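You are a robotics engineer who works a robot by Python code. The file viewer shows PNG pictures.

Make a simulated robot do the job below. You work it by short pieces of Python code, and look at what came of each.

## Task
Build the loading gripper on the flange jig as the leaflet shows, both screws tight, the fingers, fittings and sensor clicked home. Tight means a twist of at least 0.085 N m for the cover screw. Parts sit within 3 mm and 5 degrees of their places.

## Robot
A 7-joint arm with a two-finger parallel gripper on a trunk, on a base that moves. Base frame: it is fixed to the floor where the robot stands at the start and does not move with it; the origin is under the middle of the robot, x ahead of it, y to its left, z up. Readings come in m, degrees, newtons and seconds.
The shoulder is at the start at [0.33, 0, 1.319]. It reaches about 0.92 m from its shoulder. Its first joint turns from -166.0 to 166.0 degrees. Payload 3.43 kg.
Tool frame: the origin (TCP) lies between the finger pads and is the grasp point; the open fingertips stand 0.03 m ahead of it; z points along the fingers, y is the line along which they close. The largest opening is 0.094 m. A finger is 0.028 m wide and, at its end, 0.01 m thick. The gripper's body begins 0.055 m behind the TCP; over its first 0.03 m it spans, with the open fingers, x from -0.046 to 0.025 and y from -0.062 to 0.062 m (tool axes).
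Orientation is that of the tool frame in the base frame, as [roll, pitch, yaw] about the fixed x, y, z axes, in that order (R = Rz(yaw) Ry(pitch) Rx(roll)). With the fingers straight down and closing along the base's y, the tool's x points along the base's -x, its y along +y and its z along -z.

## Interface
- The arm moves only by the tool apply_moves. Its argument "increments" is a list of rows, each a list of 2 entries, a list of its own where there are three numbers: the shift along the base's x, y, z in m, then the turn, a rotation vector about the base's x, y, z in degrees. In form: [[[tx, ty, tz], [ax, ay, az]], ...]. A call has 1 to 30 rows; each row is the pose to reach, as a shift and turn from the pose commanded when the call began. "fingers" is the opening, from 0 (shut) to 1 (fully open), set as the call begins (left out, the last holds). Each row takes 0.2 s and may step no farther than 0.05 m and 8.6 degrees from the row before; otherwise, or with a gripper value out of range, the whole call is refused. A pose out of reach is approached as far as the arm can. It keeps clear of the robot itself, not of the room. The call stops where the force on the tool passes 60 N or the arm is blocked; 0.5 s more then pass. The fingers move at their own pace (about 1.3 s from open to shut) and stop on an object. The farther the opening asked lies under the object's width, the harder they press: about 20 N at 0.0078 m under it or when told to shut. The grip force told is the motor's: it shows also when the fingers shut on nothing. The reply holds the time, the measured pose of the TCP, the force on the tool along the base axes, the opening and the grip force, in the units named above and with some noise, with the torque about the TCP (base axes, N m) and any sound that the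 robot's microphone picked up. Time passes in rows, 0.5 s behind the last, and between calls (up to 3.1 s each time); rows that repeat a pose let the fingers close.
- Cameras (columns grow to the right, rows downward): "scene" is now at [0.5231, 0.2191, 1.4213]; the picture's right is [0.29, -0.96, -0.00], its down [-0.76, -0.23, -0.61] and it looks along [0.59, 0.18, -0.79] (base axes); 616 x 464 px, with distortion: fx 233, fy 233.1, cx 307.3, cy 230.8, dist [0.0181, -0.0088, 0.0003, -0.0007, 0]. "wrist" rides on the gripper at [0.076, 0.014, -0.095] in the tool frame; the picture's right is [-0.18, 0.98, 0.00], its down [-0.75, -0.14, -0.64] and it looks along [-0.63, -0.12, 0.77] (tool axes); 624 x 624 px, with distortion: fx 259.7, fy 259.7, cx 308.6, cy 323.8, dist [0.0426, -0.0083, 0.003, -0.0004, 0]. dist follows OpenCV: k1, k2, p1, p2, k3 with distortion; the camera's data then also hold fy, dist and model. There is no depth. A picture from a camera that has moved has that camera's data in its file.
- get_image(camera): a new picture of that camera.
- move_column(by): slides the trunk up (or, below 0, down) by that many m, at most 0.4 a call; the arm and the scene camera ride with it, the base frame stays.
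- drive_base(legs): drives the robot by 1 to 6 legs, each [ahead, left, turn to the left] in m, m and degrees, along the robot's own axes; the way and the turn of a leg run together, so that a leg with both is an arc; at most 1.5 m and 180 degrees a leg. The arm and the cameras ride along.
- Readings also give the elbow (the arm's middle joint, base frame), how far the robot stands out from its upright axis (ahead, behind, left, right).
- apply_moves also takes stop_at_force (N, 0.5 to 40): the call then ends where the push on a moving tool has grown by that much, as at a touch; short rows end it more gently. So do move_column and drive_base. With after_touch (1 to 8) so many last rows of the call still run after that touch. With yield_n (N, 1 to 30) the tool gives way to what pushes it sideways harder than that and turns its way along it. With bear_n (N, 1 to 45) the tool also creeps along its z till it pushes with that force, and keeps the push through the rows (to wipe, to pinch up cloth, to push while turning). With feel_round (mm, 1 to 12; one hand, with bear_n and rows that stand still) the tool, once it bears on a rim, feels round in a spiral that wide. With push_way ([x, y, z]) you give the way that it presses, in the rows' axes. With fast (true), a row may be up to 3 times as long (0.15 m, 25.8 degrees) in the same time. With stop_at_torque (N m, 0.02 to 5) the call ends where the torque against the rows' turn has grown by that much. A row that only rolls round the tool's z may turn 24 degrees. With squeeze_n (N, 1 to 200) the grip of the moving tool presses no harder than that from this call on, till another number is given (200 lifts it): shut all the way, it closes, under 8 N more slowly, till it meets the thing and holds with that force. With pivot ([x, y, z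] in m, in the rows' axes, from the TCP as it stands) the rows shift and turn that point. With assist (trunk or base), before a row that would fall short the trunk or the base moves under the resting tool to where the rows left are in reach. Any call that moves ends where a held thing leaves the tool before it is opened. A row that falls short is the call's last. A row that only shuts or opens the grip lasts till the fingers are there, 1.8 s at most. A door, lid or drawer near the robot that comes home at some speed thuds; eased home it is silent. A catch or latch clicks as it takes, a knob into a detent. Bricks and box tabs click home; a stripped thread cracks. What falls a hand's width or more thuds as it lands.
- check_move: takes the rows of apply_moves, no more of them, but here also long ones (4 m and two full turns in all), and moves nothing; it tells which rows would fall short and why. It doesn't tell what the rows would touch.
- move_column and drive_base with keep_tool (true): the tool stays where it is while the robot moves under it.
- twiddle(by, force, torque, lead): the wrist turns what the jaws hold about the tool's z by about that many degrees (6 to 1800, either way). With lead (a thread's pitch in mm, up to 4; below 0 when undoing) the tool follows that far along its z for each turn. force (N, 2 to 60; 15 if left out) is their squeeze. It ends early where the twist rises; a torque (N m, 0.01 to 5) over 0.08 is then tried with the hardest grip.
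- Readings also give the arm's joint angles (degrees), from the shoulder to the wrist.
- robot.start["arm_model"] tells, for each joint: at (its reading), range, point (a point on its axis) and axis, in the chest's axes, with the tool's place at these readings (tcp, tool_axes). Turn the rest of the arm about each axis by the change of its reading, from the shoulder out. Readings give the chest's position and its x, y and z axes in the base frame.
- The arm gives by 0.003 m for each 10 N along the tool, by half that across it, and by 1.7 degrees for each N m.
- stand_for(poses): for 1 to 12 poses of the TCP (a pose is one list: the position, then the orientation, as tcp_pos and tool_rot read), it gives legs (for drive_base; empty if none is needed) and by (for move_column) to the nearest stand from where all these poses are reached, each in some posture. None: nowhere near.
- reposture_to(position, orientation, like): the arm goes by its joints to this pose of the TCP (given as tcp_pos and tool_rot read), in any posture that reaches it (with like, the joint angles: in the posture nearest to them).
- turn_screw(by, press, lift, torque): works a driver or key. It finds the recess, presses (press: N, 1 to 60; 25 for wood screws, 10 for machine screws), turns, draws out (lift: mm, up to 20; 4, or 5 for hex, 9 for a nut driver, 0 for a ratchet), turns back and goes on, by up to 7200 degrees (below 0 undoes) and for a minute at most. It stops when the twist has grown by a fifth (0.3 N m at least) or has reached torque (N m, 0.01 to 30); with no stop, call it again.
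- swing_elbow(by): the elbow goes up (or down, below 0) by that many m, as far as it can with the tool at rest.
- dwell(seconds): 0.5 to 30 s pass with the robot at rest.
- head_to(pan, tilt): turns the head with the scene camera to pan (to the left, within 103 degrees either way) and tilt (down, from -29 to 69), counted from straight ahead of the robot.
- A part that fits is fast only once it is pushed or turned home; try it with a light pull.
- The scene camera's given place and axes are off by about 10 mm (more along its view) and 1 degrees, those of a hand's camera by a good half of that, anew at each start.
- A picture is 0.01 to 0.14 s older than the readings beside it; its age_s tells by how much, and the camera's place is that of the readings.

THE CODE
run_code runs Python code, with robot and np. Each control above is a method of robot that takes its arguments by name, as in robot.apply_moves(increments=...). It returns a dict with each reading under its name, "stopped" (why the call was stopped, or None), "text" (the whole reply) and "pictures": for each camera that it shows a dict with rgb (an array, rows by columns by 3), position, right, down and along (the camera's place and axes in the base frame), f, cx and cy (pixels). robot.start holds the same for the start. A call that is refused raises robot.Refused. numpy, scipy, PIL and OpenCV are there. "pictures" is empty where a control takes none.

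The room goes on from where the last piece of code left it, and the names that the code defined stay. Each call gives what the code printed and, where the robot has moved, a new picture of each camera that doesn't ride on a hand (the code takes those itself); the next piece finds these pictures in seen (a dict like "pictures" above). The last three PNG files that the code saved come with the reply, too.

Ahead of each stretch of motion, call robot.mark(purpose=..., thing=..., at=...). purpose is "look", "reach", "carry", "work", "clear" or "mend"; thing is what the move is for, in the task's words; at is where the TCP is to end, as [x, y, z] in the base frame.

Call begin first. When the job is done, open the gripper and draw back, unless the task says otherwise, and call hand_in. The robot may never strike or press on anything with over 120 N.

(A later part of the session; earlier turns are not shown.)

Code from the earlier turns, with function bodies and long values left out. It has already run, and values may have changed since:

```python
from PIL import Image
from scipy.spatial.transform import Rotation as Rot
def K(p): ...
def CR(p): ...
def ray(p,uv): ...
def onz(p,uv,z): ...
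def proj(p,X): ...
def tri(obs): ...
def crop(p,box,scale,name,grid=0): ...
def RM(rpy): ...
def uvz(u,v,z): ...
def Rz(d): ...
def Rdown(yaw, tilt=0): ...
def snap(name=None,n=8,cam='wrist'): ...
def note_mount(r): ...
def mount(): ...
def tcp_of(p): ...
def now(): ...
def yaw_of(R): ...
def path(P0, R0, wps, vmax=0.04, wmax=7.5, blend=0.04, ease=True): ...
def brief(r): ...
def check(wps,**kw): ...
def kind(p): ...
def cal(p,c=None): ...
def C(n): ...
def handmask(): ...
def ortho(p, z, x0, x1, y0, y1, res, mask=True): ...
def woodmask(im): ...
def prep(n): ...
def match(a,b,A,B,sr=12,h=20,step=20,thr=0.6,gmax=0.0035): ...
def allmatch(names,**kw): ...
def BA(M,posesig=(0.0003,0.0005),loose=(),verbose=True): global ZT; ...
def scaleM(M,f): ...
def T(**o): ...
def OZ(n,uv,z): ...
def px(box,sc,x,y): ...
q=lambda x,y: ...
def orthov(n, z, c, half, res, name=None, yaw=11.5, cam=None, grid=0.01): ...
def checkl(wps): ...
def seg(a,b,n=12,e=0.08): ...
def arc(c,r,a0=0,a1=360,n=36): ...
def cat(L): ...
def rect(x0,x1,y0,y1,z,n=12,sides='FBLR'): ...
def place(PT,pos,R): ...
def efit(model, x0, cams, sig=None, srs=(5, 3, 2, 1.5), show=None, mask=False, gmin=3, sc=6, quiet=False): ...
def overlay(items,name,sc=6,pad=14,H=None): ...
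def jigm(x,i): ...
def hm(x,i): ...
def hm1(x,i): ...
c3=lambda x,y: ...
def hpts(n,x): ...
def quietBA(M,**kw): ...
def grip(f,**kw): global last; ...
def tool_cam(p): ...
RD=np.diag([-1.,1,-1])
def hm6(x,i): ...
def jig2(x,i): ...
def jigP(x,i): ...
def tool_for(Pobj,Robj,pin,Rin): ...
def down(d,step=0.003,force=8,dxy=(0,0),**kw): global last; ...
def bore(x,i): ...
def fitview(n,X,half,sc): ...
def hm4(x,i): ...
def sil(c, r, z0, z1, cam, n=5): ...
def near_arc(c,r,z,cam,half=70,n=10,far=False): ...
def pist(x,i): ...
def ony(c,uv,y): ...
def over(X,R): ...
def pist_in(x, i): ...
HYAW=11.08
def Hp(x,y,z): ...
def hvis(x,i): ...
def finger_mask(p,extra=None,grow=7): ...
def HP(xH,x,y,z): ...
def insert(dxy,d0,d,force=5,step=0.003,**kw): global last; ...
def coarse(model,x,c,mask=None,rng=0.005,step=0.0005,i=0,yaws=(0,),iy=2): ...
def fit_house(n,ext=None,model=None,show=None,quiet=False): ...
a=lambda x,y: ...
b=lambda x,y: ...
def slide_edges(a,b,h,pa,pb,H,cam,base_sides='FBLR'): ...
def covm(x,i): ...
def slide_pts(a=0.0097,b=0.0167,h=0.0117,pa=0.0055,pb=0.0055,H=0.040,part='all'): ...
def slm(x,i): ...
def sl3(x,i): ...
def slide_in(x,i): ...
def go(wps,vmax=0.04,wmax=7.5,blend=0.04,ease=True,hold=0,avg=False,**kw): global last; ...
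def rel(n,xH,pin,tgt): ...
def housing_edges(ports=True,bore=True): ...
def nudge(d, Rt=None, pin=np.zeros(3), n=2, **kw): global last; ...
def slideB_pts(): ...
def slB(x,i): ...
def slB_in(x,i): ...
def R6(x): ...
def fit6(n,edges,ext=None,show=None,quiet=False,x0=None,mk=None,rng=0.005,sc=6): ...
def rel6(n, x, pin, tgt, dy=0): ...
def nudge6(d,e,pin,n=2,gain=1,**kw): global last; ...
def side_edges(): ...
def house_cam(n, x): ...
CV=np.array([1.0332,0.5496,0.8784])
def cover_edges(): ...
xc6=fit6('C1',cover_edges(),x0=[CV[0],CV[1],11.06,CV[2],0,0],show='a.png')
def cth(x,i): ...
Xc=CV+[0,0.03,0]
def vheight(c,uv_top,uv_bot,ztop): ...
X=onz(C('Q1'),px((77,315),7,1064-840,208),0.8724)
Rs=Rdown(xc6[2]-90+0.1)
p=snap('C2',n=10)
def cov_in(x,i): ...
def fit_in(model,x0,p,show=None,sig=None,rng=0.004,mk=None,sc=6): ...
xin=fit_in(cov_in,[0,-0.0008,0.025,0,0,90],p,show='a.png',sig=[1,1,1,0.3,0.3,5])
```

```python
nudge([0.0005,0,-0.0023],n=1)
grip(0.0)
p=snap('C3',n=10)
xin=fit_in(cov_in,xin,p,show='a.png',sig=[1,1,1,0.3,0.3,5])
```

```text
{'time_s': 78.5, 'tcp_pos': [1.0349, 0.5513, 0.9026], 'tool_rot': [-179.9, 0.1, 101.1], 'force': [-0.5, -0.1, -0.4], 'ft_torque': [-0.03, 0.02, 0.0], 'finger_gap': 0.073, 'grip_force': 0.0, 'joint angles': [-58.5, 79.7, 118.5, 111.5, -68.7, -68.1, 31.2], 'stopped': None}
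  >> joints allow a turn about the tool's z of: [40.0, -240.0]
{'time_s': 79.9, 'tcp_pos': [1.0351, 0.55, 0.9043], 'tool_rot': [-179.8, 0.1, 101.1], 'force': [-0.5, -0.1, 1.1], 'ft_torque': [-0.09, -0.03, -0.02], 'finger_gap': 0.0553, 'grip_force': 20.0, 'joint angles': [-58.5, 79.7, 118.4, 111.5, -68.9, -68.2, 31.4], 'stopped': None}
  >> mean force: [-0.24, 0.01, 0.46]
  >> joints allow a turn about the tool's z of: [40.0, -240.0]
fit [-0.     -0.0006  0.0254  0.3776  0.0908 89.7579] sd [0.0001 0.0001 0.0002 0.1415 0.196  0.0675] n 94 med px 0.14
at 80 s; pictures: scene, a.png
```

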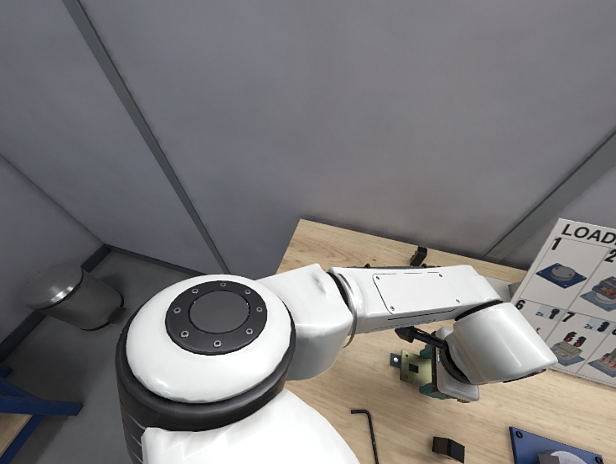

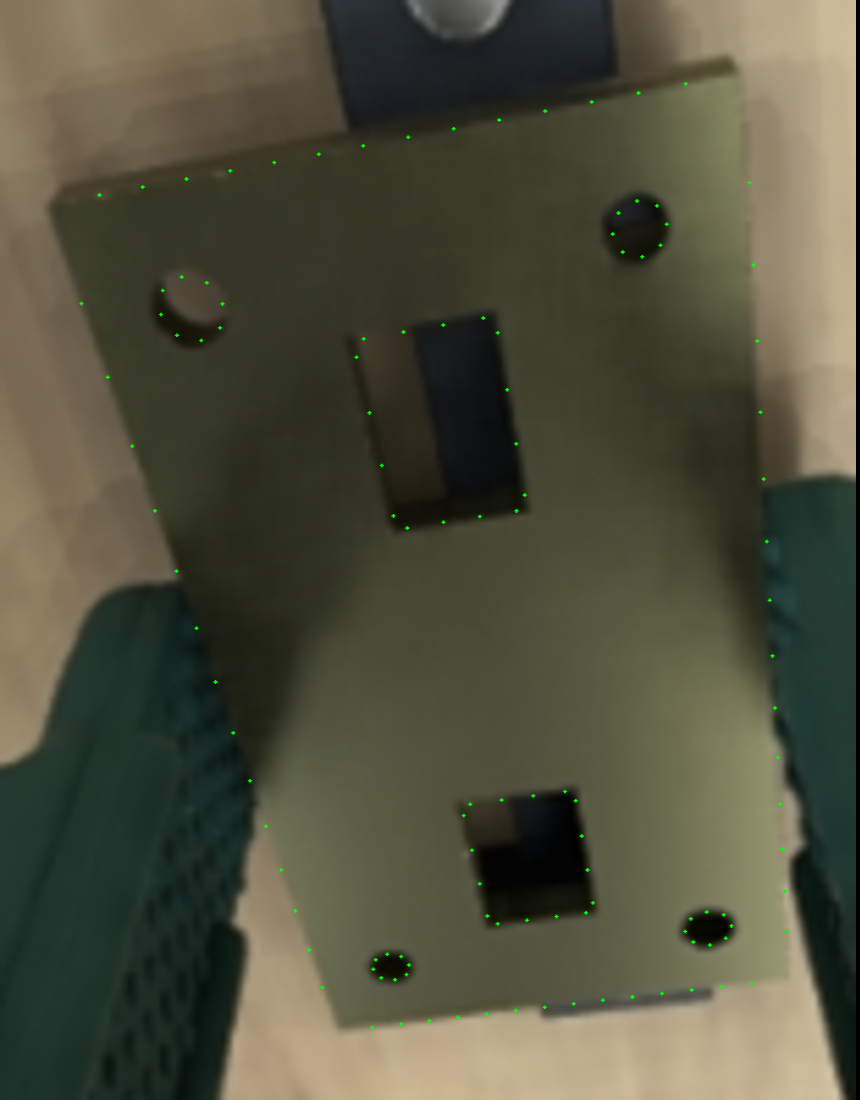

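```python
pin=xin[:3]+[0,0,0.006];P,R=now();Rj=Rdown(HYAW-90+0.2)
T1=Hp(0,0,0.076)-Rj@pin
robot.mark(purpose='carry',thing='cover',at=(T1-[0,0,0.034]).tolist())
go([(P+[0,-0.002,0.07],R),(P+[-0.015,-0.08,0.112],Rj),(T1+[0.002,0.02,0.018],Rj),(T1,Rj)],blend=0.05,vmax=0.033,avg=True)
p=snap('C4',n=12)
xin=fit_in(cov_in,xin,p,sig=[1,1,1,0.3,0.3,5],rng=0.002)
crop(p,(130,80,490,400),3.5,'a.png',20)
```

```text
{'time_s': 82.8, 'tcp_pos': [0.9824, 0.3142, 0.9978], 'tool_rot': [-179.9, 0.1, 101.2], 'force': [0.5, 0.4, -0.6], 'ft_torque': [-0.02, 0.0, 0.0], 'finger_gap': 0.0553, 'grip_force': 20.1, 'joint angles': [-23.9, 75.6, 102.8, 124.7, -71.0, -87.9, -11.7], 'stopped': None}
  >> joints allow a turn about the tool's z of: [190.0, -170.0]
  at [0.982  0.3126 0.9974] err mm [ 0.2016 -2.5489 -0.0617] rot err [-0.2142  0.1565 -0.1345]
fit [-0.0004 -0.0008  0.0259  0.3429  0.0154 89.8977] sd [0.0001 0.0001 0.0002 0.134  0.1945 0.0754] n 104 med px 0.22
at 83 s; pictures: scene, a.png
```

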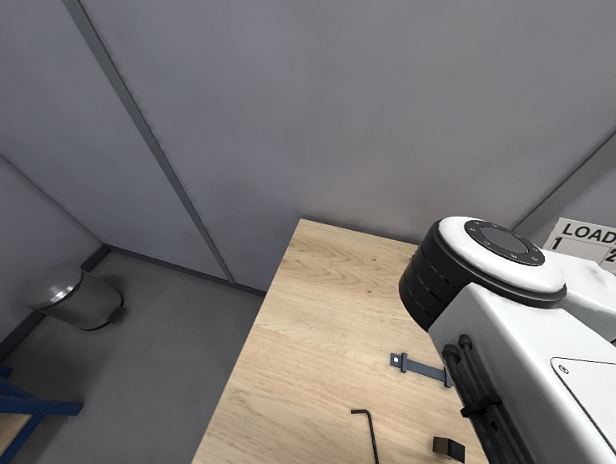

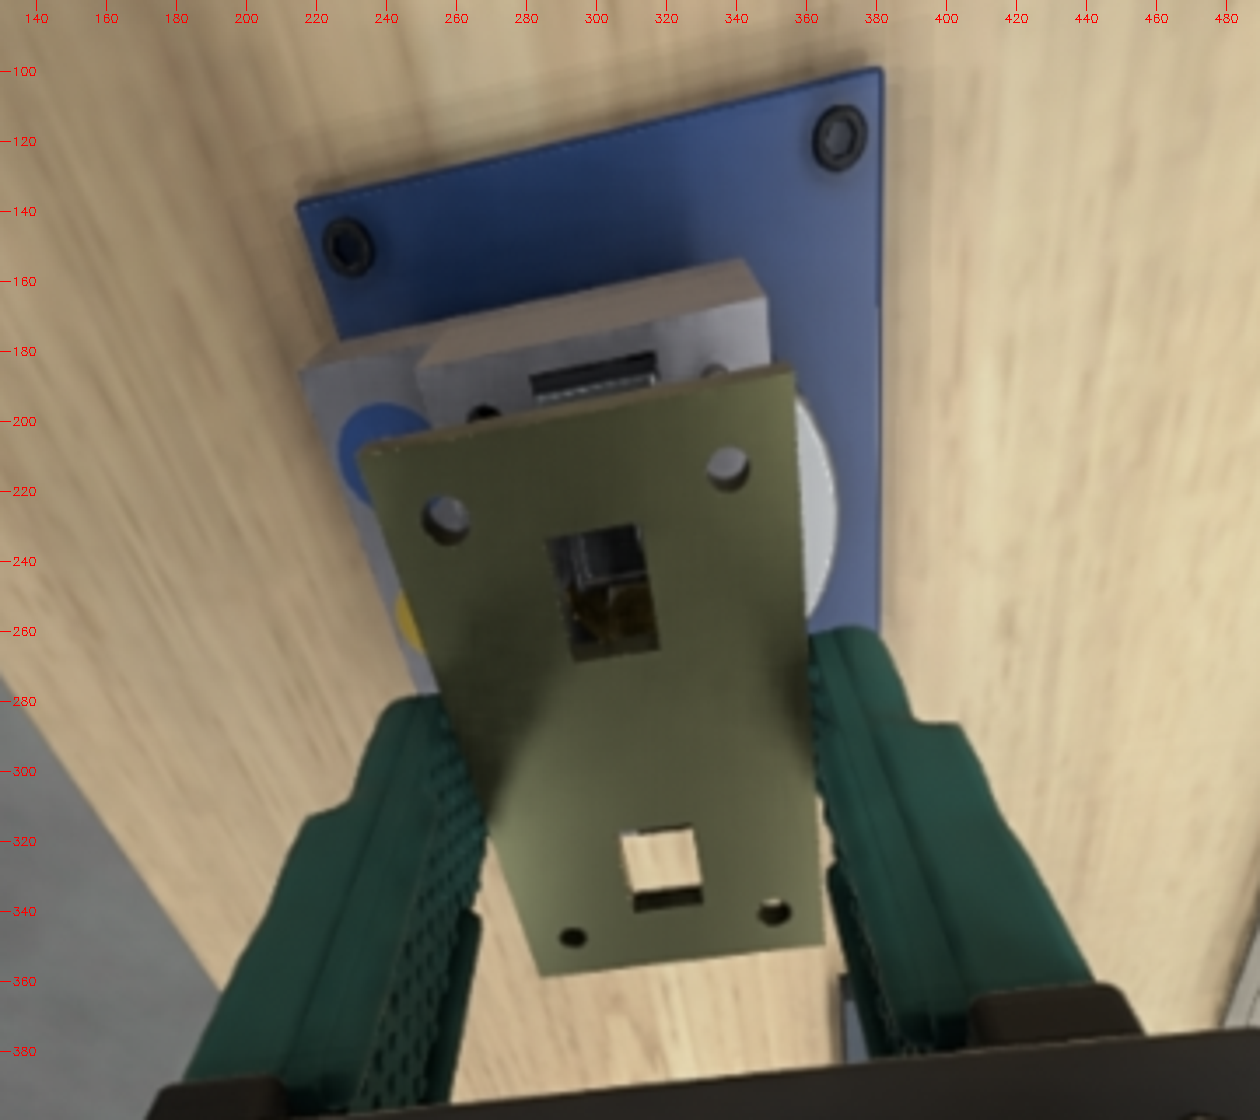

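```python
def jig_edges(sides='FBL',bolts=((-1,1),(1,1)),flange=(-25,45)):
    a,b,zp=0.058,0.0721,-0.0209;o=np.array([-0.00025,-0.00025,0])
    L=rect(-a,a,-b,b,zp,24,sides)+[arc((sx*0.0489,sy*0.0629,-0.0185),0.0051,n=16) for sx,sy in bolts]
    if flange: L.append(arc((0,0,-0.0009),0.0444,*flange,12))
    P,Tn=cat(L);return P+o,Tn
def end_edges():
    return cat([jig_edges(),seg((-.0281,.0501,.042),(.0281,.0501,.042),14),seg((-.054,.0501,0),(.0281,.0501,0),14),seg((-.0101,.046,.042),(.0101,.046,.042),6),seg((.0281,.0501,.042),(.0281,.035,.042),5),seg((.0281,.0501,0),(.0281,.0501,.042),5),seg((-.054,-.03,.022),(-.054,.05,.022),12),arc((-.042,.032,.022),.0104,60,270,n=12)])
def cov_ext(xin): return place((np.array([[sx*0.0285,sy*0.0505,z] for sx in(-1,1) for sy in(-1,1) for z in(0,-0.006)]),)*2,xin[:3],RD@Rz(90))[0]
def mask_cov(p):
    mk=finger_mask(p,cov_ext(xin),grow=5)
    return mk
xin=(xin+np.array([0,-0.0006,0.0254,0.378,0.09,89.758]))/2;pin=xin[:3]+[0,0,0.006];print(xin)
def vis(E,hide):  # drop model points by a rule in the housing frame
    k=~hide(E[0]);return E[0][k],E[1][k]
EE=vis(end_edges(),lambda P:(P[:,0]<-0.05)&(P[:,2]<-0.01)&(P[:,1]<0.035))
x6=fit6('C4',EE,mk=mask_cov(p),show='a.png');d,e=rel6('C4',x6,pin,(0,0,0.068),-90+0.17)
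```

```text
[-0.0002 -0.0007  0.0257  0.3605  0.0527 89.8278]
fit [ 0.9818  0.3138 11.1164  0.8905  0.0249 -0.176 ] sd [0.     0.     0.0417 0.0002 0.0578 0.0788] n 151 med px 0.1
part - place (housing axes) mm [-0.5689 -1.5891  7.2156]  turn error deg [-0.2391  0.3326 -0.1406]
at 83 s; pictures: a.png
```

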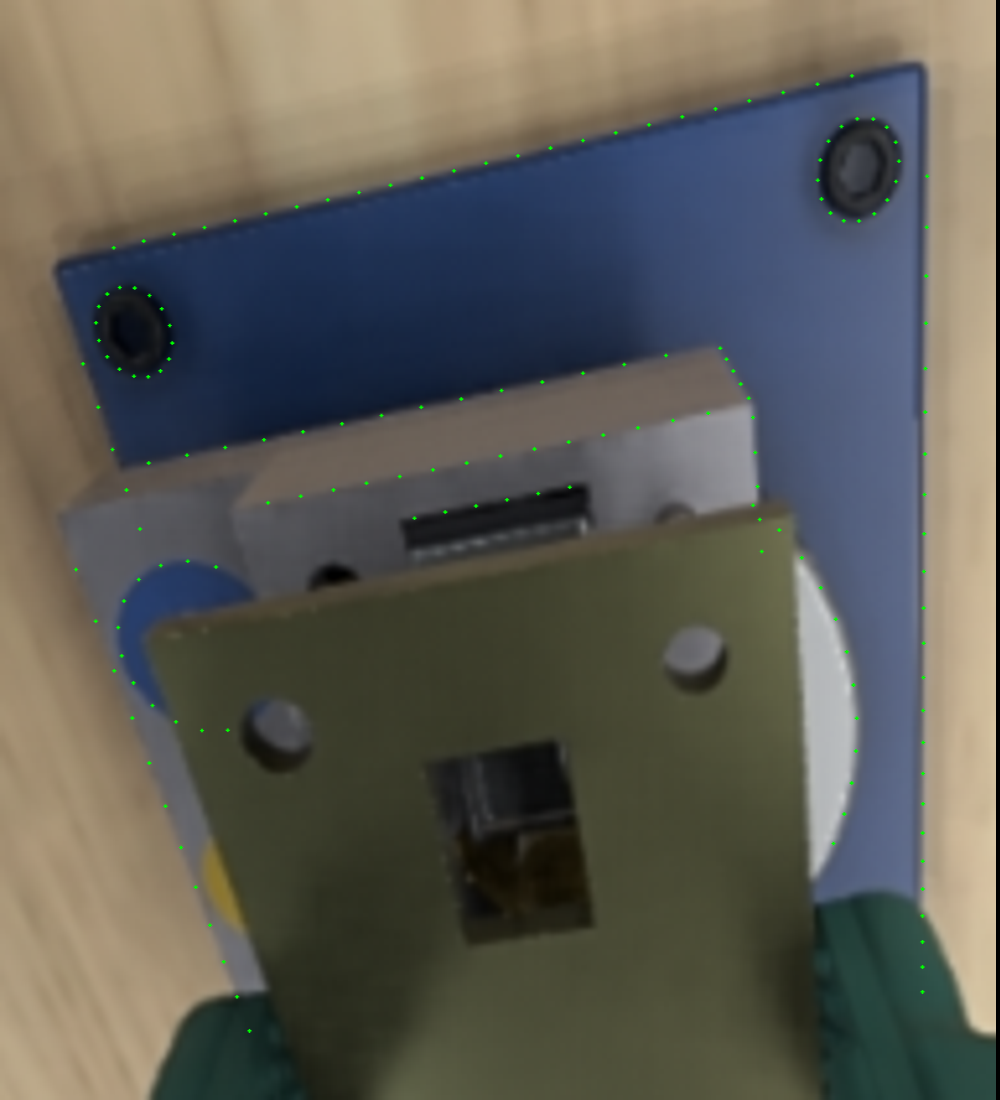

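```python
nudge6(-d*[0.7,0.8,1]+[0,0,0.002],e*[0,1,1],pin,gain=0.7)
p=snap('C5',n=10);x6=fit6('C5',EE,mk=mask_cov(p));d,e=rel6('C5',x6,pin,(0,0,0.068),-90+0.17)
crop(p,(220,160,400,370),5,'a.png',20)
```

```text
{'time_s': 83.5, 'tcp_pos': [0.9809, 0.3157, 0.9918], 'tool_rot': [179.7, 0.0, 101.1], 'force': [-0.4, -0.5, 0.0], 'ft_torque': [-0.01, -0.01, 0.0], 'finger_gap': 0.0553, 'grip_force': 19.7, 'joint angles': [-24.1, 75.3, 103.6, 124.7, -69.9, -87.6, -11.8], 'stopped': None}
  >> joints allow a turn about the tool's z of: [190.0, -170.0]
fit [ 0.983   0.3155 11.0838  0.8909  0.2624 -0.2724] sd [0.0001 0.     0.0416 0.0002 0.0652 0.1014] n 143 med px 0.11
part - place (housing axes) mm [-0.2771  0.161   1.0249]  turn error deg [-0.0853 -0.0617 -0.1128]
at 84 s; pictures: scene, a.png
```

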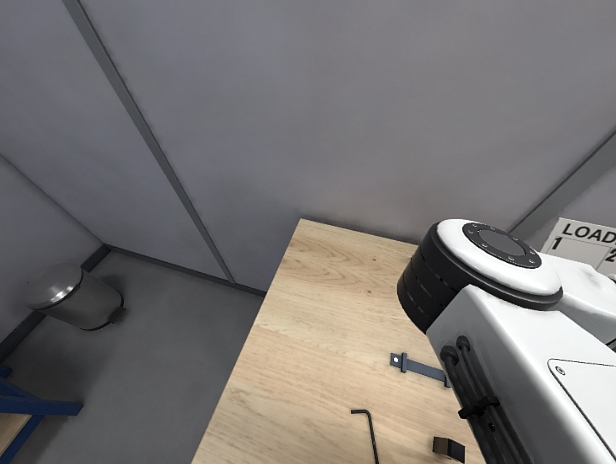

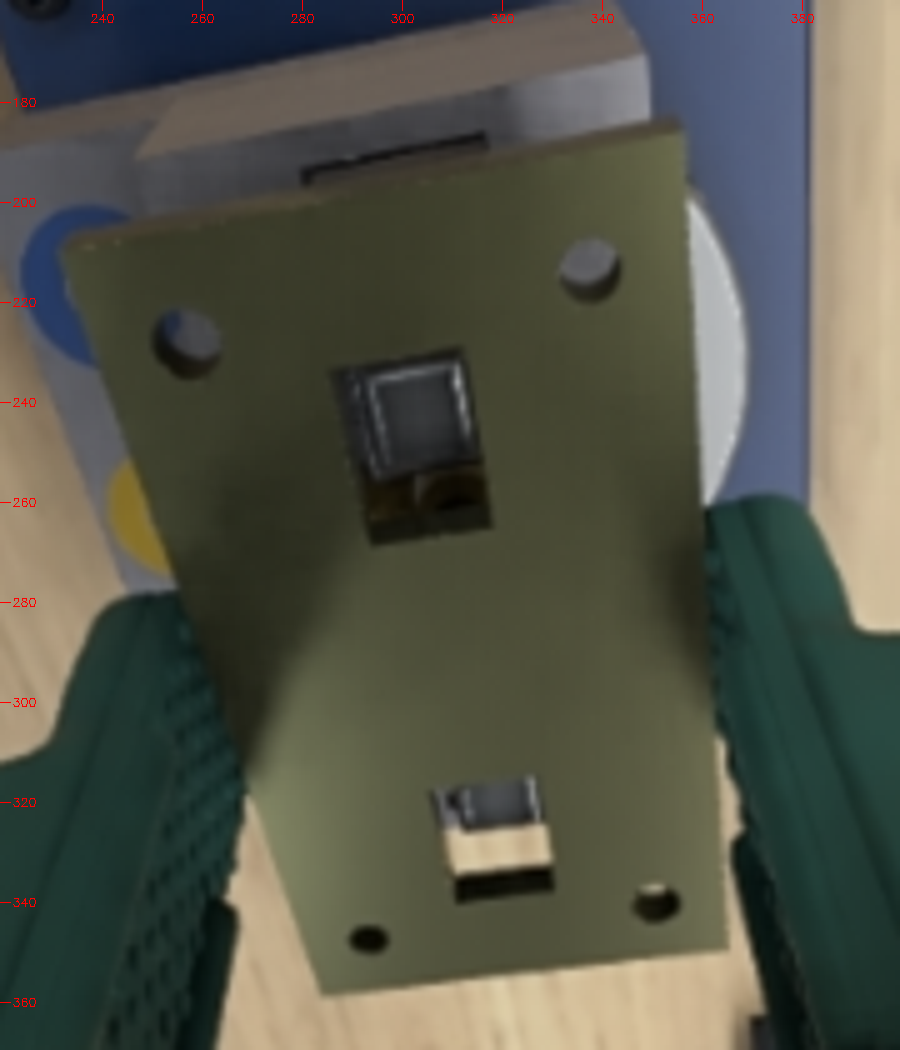

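```python
insert((-d[0],-d[1]),0.002,0.0215,force=3,step=0.004)
p=snap('C6',n=10);x6=fit6('C6',EE,mk=mask_cov(p));d,e=rel6('C6',x6,pin,(0,0,0.042),-90+0.17)
x2=fit_in(cov_in,xin,p,sig=[1,1,1,0.3,0.3,5],rng=0.002)
crop(p,(220,160,400,370),5,'a.png',20)
```

```text
{'time_s': 85.1, 'tcp_pos': [0.9841, 0.315, 0.9697], 'tool_rot': [179.7, -0.1, 101.1], 'force': [-0.3, -0.2, -0.5], 'ft_torque': [-0.03, -0.04, 0.0], 'finger_gap': 0.0553, 'grip_force': 20.1, 'joint angles': [-24.2, 73.7, 105.8, 123.0, -67.4, -86.3, -10.8], 'stopped': None}
  >> joints allow a turn about the tool's z of: [190.0, -180.0]
  moved mm [  0.5023   0.3207 -19.935 ] at [0.9833 0.3159 0.9716]
fit [ 0.9819  0.3161 11.181   0.8915  0.217  -0.2685] sd [0.0001 0.     0.041  0.0001 0.0558 0.1078] n 143 med px 0.15
part - place (housing axes) mm [ 1.1485 -0.5716  6.4583]  turn error deg [-0.0892 -0.0074 -0.1378]
fit [-0.0001 -0.0008  0.0257  0.2908 -0.1072 89.999 ] sd [0.0001 0.0001 0.0002 0.1585 0.2112 0.0707] n 98 med px 0.2
at 85 s; pictures: scene, a.png
```

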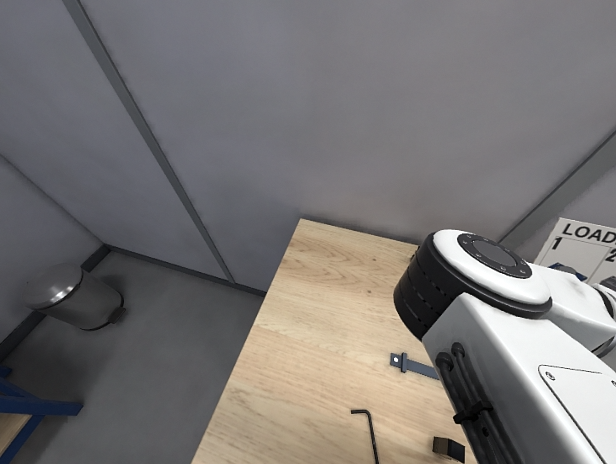

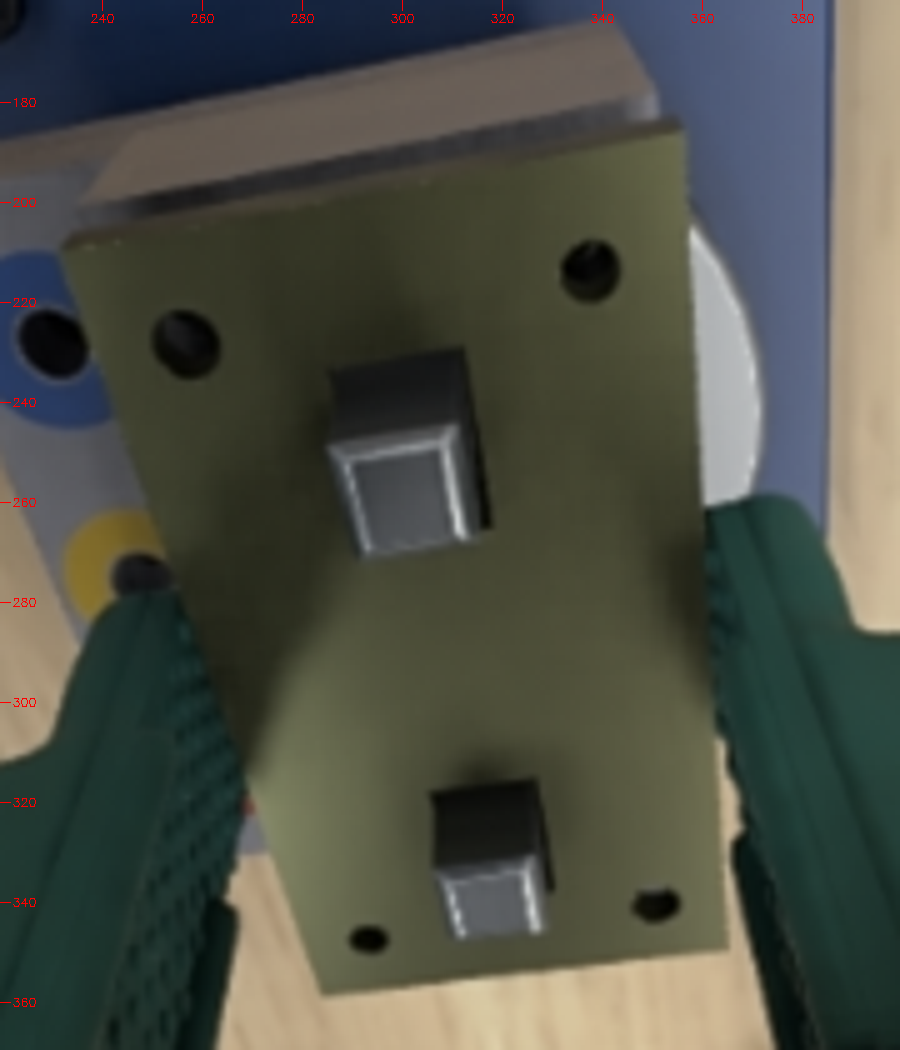

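```python
insert((-d[0]*0.95,-d[1]*0.95),0.001,0.009,force=5,step=0.002)
p=snap('C7',n=10);x6=fit6('C7',EE,mk=mask_cov(p));x2=fit_in(cov_in,xin,p,sig=[1,1,1,0.3,0.3,5],rng=0.002)
d,e=rel6('C7',x6,x2[:3]+[0,0,0.006],(0,0,0.042),-90+0.1)
crop(p,(220,160,400,370),5,'a.png',20)
```

```text
{'time_s': 86.4, 'tcp_pos': [0.9817, 0.3158, 0.968], 'tool_rot': [179.5, 0.0, 101.2], 'force': [1.6, 0.3, -0.6], 'ft_torque': [-0.05, -0.03, 0.02], 'finger_gap': 0.0553, 'grip_force': 19.9, 'joint angles': [-24.3, 73.3, 106.1, 123.2, -66.9, -86.3, -11.1], 'stopped': "stopped in row 4: the force on the tool changed by as much as was asked; the commanded pose now lies on the row's line, as far along as the tool got"}
  >> joints allow a turn about the tool's z of: [190.0, -180.0]
  >> stopped in row 4: the force on the tool changed by as much as was asked; the commanded pose now lies on the row's line, as far along as the tool got
  moved mm [-1.0465 -0.558  -3.5446] at [0.9823 0.3153 0.9681]
fit [ 0.9824  0.3156 11.2121  0.8904  0.1434 -0.2815] sd [0.0001 0.     0.0425 0.0002 0.1108 0.108 ] n 129 med px 0.12
fit [-0.     -0.0009  0.0256  0.2869 -0.1816 89.9795] sd [0.0001 0.0001 0.0002 0.1628 0.2347 0.08  ] n 100 med px 0.2
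part - place (housing axes) mm [-0.6116 -0.19    4.0918]  turn error deg [-0.0534 -0.0921  0.0436]
at 86 s; pictures: scene, a.png
```

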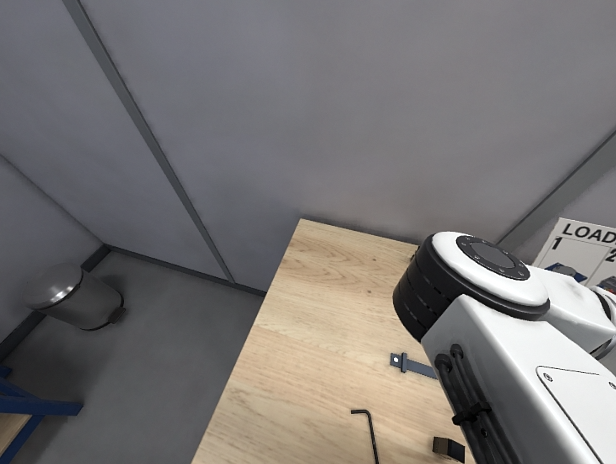

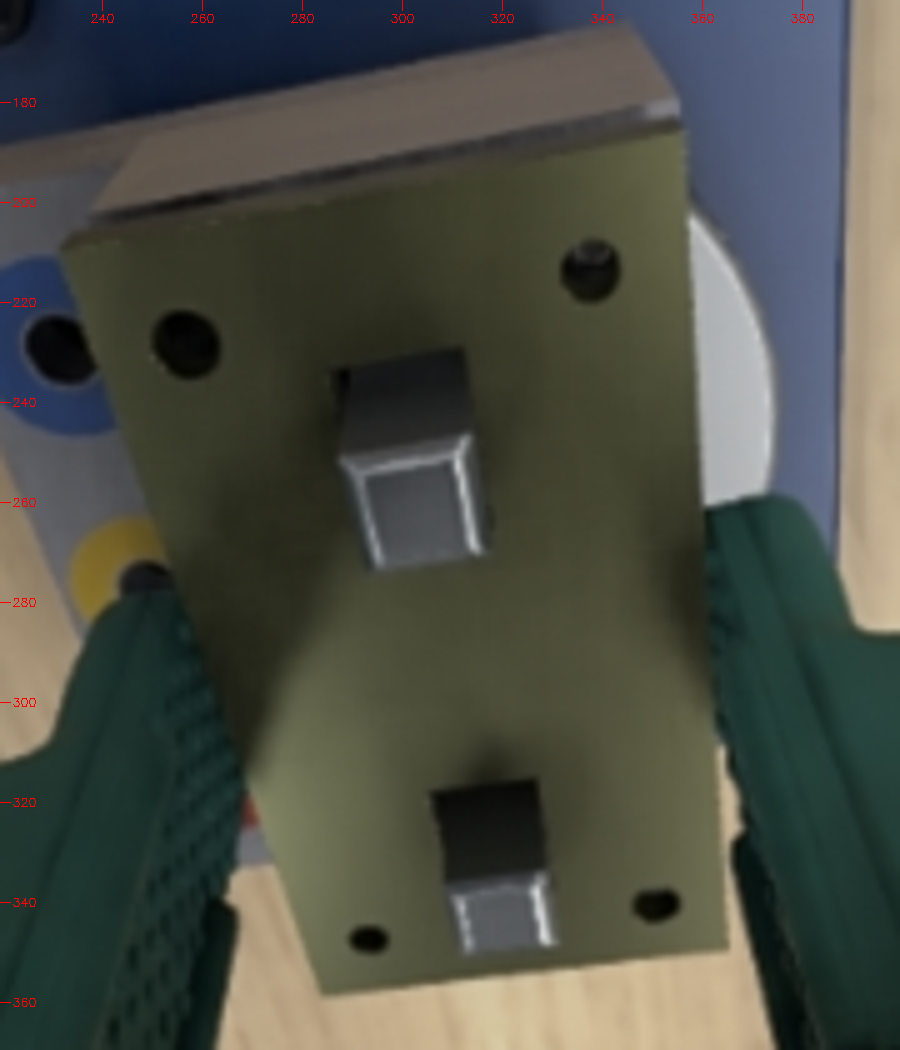

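```python
insert((-d[0]*0.8,-d[1]*0.8),0.0002,0.0065,force=8,step=0.002)
p=snap('C8',n=10);x6=fit6('C8',EE,mk=mask_cov(p));x2=fit_in(cov_in,xin,p,sig=[1,1,1,0.3,0.3,5],rng=0.002)
d,e=rel6('C8',x6,x2[:3]+[0,0,0.006],(0,0,0.042),-90+0.1)
crop(p,(220,160,400,370),5,'a.png',20)
```

```text
{'time_s': 87.6, 'tcp_pos': [0.9816, 0.3175, 0.964], 'tool_rot': [180.0, 0.0, 101.1], 'force': [0.7, 1.1, 6.3], 'ft_torque': [-0.17, 0.18, -0.02], 'finger_gap': 0.0553, 'grip_force': 20.1, 'joint angles': [-24.6, 73.1, 106.5, 122.6, -66.8, -85.8, -10.3], 'stopped': None}
  >> joints allow a turn about the tool's z of: [200.0, -180.0]
  moved mm [-0.1547 -0.1631 -3.8828] at [0.9821 0.3151 0.9642]
fit [ 0.981   0.3145 11.1696  0.8902  0.1525 -0.1908] sd [0.0001 0.     0.0419 0.0002 0.115  0.1184] n 128 med px 0.12
fit [-0.0002 -0.0008  0.026  -0.0246  0.0706 89.974 ] sd [0.0001 0.0001 0.0002 0.1634 0.1997 0.0785] n 95 med px 0.18
part - place (housing axes) mm [0.5456 0.2139 0.0284]  turn error deg [-0.1584  0.1944 -0.0872]
at 88 s; pictures: scene, a.png
```

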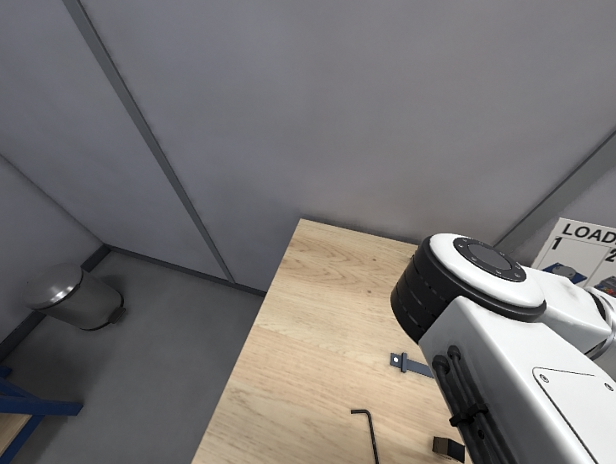

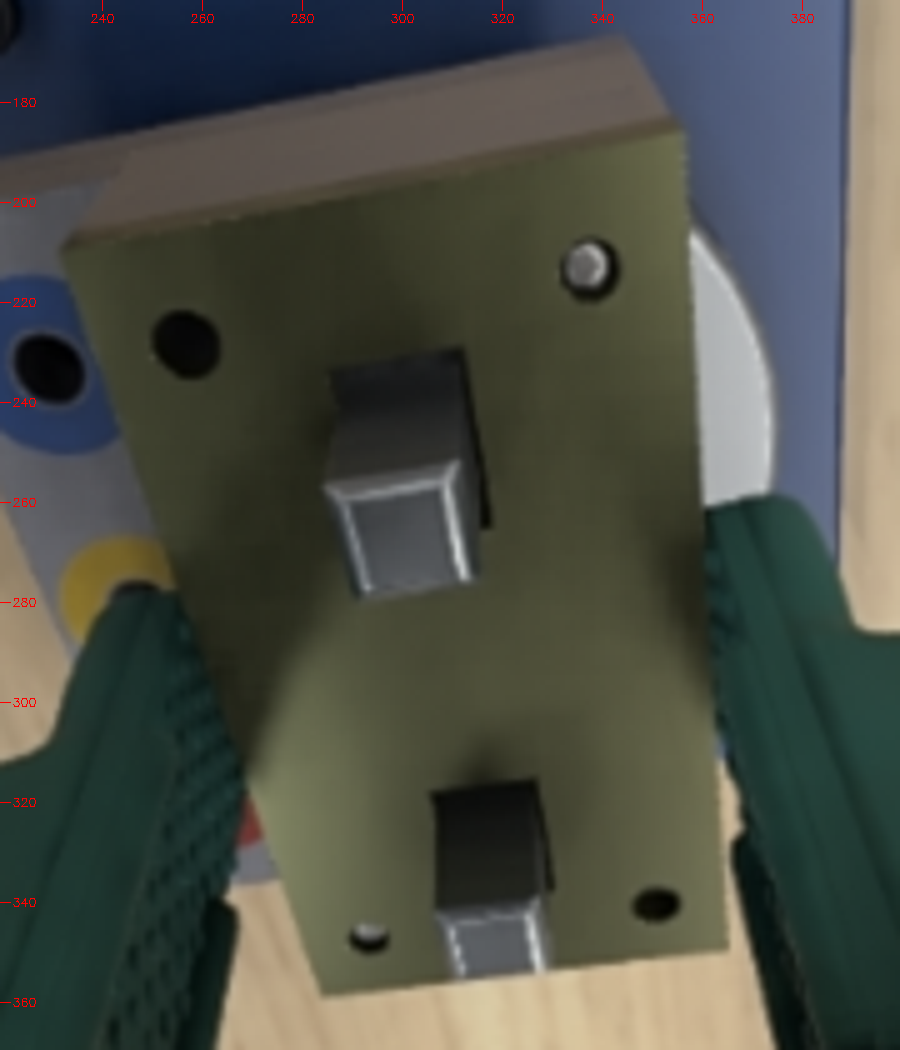

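```python
nudge([-0.0004,-0.0002,0.0012],n=1)
P,R=now()
robot.mark(purpose='clear',thing='cover',at=(P+[0,0,0.04]).tolist())
grip(0.72)
go([(P+[0,0,0.04],R)],vmax=0.03)
p=snap('C9',n=10)
mk=finger_mask(p)
x6=fit6('C9',vis(end_edges(),lambda P:((P[:,0]<-0.05)&(P[:,2]<-0.01)&(P[:,1]<0.035))|(P[:,2]>0.04)),mk=mk)
hc=house_cam('C9',x6)
xcov=efit(lambda x,i:place(cover_edges(),(x[0],x[1],x[3]),Rz(x[2])),[0,0,0,0.048],[hc],srs=(2,1.5),mask=mk)
orthov(None,0.048,(0,0),0.055,0.0001,'a.png',yaw=0,cam=hc)
Xs=np.array([1.083,0.11,0.885])
Image.fromarray(np.hstack([fitview('W1',Xs,36,8),fitview('J1',Xs,36,8),fitview('J2',Xs,36,8)])).save('b.png')
```

```text
{'time_s': 88.2, 'tcp_pos': [0.9812, 0.3172, 0.964], 'tool_rot': [179.8, -0.1, 101.2], 'force': [1.5, 1.3, 5.8], 'ft_torque': [-0.17, 0.06, 0.03], 'finger_gap': 0.0553, 'grip_force': 20.2, 'joint angles': [-24.5, 73.0, 106.5, 122.7, -66.7, -86.0, -10.5], 'stopped': None}
  >> joints allow a turn about the tool's z of: [200.0, -180.0]
{'time_s': 89.3, 'tcp_pos': [0.9814, 0.3172, 0.964], 'tool_rot': [179.7, -0.1, 101.2], 'force': [1.3, -0.5, 0.7], 'ft_torque': [-0.01, 0.01, 0.0], 'finger_gap': 0.0673, 'grip_force': 0.0, 'joint angles': [-24.4, 73.1, 106.5, 122.7, -66.6, -86.0, -10.6], 'stopped': None}
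  >> mean force: [0.22, -0.19, -0.13]
  >> joints allow a turn about the tool's z of: [190.0, -180.0]
{'time_s': 90.3, 'tcp_pos': [0.9801, 0.3171, 1.0001], 'tool_rot': [179.7, -0.1, 101.1], 'force': [-0.7, 0.2, 0.1], 'ft_torque': [-0.02, 0.0, -0.01], 'finger_gap': 0.0673, 'grip_force': 0.1, 'joint angles': [-24.4, 75.4, 102.2, 125.5, -70.8, -88.9, -11.9], 'stopped': None}
  >> joints allow a turn about the tool's z of: [190.0, -170.0]
  at [0.9811 0.3158 1.0001] err mm [-1.3141 -0.436  -4.0308] rot err [ 0.1007 -0.1586 -0.0559]
fit [ 0.9819  0.3144 11.1257  0.8899  0.1988 -0.2204] sd [0.0001 0.     0.0446 0.0002 0.1188 0.1106] n 137 med px 0.1
fit [-0.      0.      0.0747  0.0479] sd [0.0001 0.0001 0.0827 0.0001] n 100 med px 0.14
W1 box 210 154 scale 8
J1 box 84 304 scale 8
J2 box -8 302 scale 8
at 90 s; pictures: scene, a.png, b.png
```

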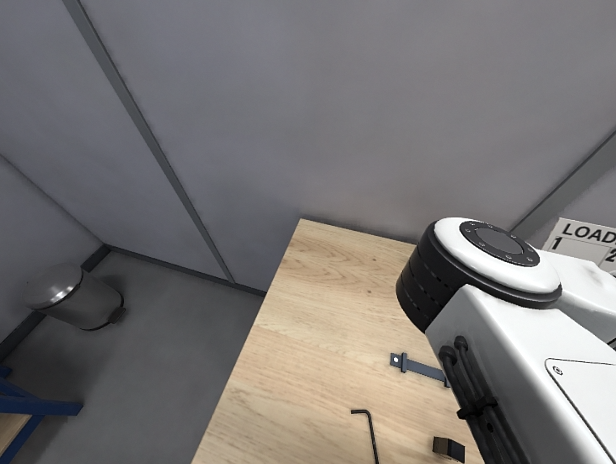

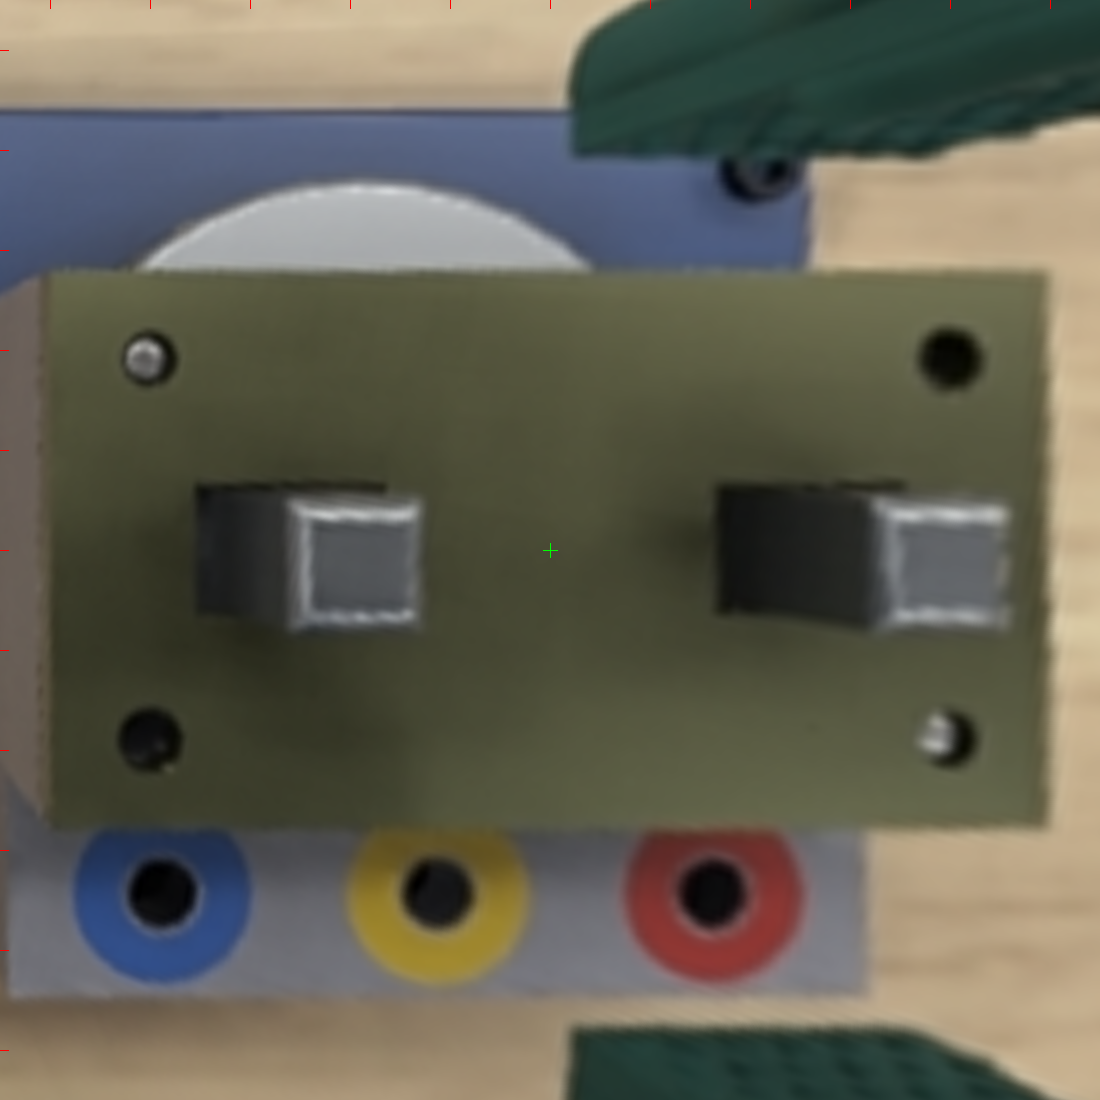

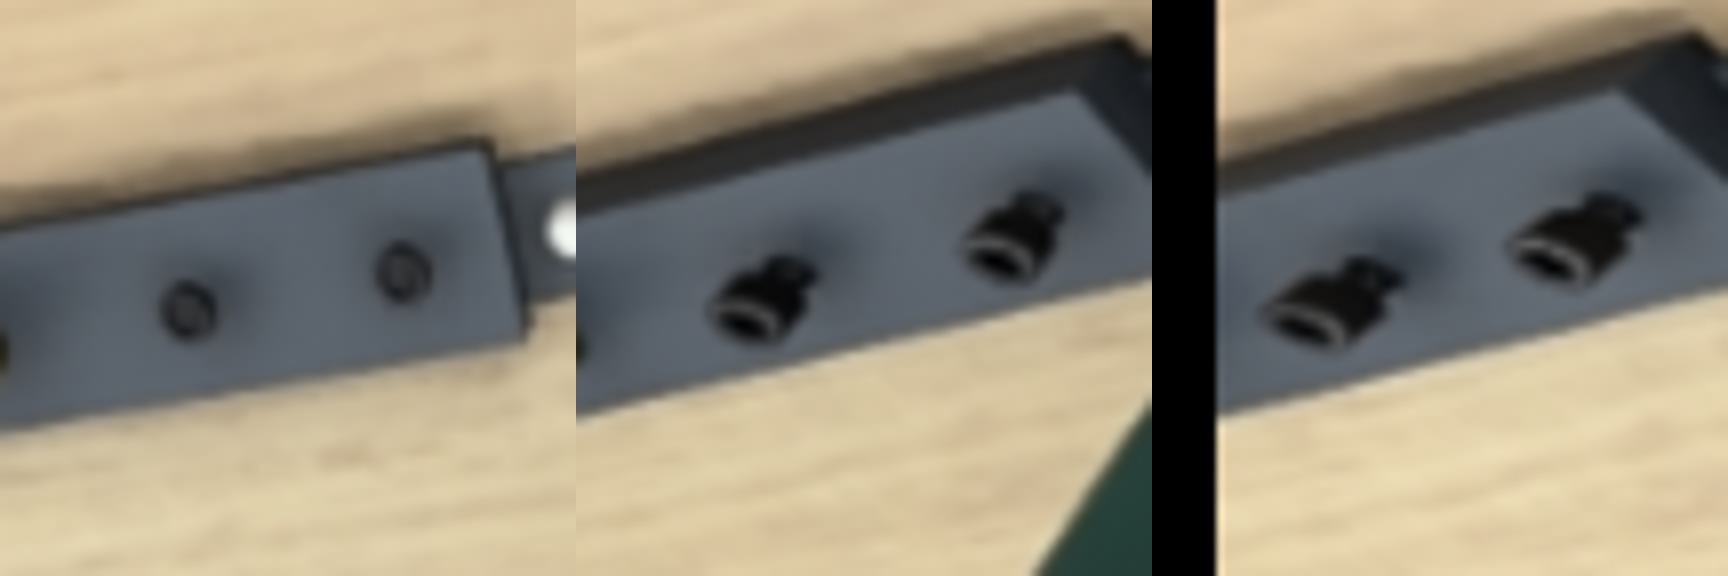

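```python
a=lambda x,y:px((210,154),8,x,y);b=lambda x,y:px((84,304),8,x-576,y);c_=lambda x,y:px((-8,302),8,x-1152,y)
print('top1',T(W1=a(401,274),J1=b(996,259),J2=c_(1548,263)))
print('top2',T(W1=a(185,313),J1=b(742,319),J2=c_(1303,327)))
print('corner',T(W1=a(480,148),J1=b(1072,90),J2=c_(1618,90)))
print('foot1',T(J1=b(1038,209),J2=c_(1615,211),W1=a(406,268)))
X1=T(W1=a(401,274),J1=b(996,259),J2=c_(1548,263))[0];X2=T(W1=a(185,313),J1=b(742,319),J2=c_(1303,327))[0]
cams=[C('J1'),C('J2'),C('W1')]
def scr(x,i):
    cx,cy,zt,r,hh,rs,zb=x;cp=cams[i]['position'];c=(cx,cy)
    L=[near_arc(c,r,zt,cp,80,8,far=True)]
    if i<2: L+=sil(c,r,zt-hh+.001,zt-.001,cp,4)+sil(c,rs,zb+.0005,zb+0.003,cp,3)+[near_arc(c,rs,zb,cp,60,5)]
    else: L+=[near_arc(c,r,zt-hh,cp,80,8)]
    return cat(L)
x=efit(scr,[X1[0],X1[1],X1[2],0.00425,0.008,0.0025,0.876],cams,srs=(2,1.5),show='a.png',sc=16,sig=[1,1,1,1,0.002,1,1])
for n,uv in dict(red=((201.5,199.5),(64,358.5)),blue=((170.5,205),(30,367))).items(): print(n,T(W1=uv[0],J1=uv[1]))
```

```text
top1 (array([1.0782, 0.1293, 0.8857]), np.float64(0.2))
top2 (array([1.086 , 0.0901, 0.8854]), np.float64(0.4))
corner (array([1.0602, 0.1429, 0.8739]), np.float64(0.4))
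foot1 (array([1.0795, 0.1282, 0.874 ]), np.float64(0.5))
fit [ 1.0782  0.1298  0.8848  0.0048 -0.0001  0.003   0.8755] sd [0.0002 0.0003 0.0003 0.0001 0.0014 0.0001 0.0003] n 75 med px 0.15
red (array([1.0945, 0.0473, 0.8952]), np.float64(0.4))
blue (array([1.1043, 0.0012, 0.8943]), np.float64(0.2))
at 90 s; pictures: a.png
```

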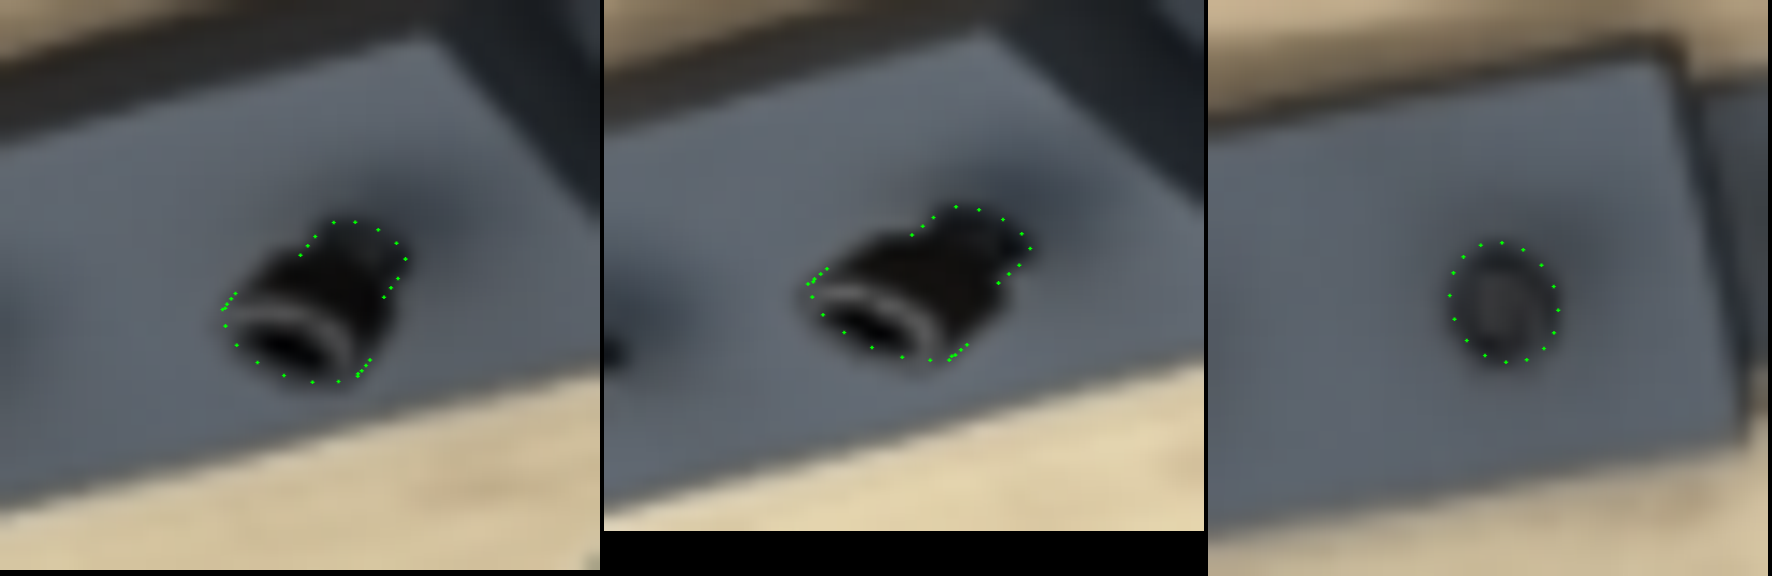

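```python
P,R=now();Rs=Rdown(25);SP=np.array([-0.008,-0.0009,0.0])
tg=np.array([X1[0],X1[1],0.932])-Rs@SP
robot.mark(purpose='reach',thing='first cover screw',at=(tg-[0,0,0.021]).tolist())
go([(P+[0.04,-0.10,0.003],Rdown(-25)),(tg+[-0.005,0.01,0.025],Rdown(18)),(tg,Rs)],blend=0.06,fingers=0.26,avg=True)
p=snap('U1',n=14)
crop(p,(200,200,400,350),7,'a.png',20)
Image.fromarray(p['rgb']).save('b.png')
```

```text
{'time_s': 93.8, 'tcp_pos': [1.0718, 0.1281, 0.9322], 'tool_rot': [-179.8, 0.2, -154.8], 'force': [-0.4, -0.5, 0.2], 'ft_torque': [0.01, 0.0, 0.0], 'finger_gap': 0.0243, 'grip_force': 0.0, 'joint angles': [6.5, 59.3, 83.3, 85.0, -58.7, -93.0, -101.8], 'stopped': None}
  >> joints allow a turn about the tool's z of: [280.0, -90.0]
  at [1.0719 0.1289 0.9331] err mm [1.3378 2.1886 1.0591] rot err [-0.1844 -0.1751  0.3202]
at 94 s; pictures: scene, a.png, b.png
```

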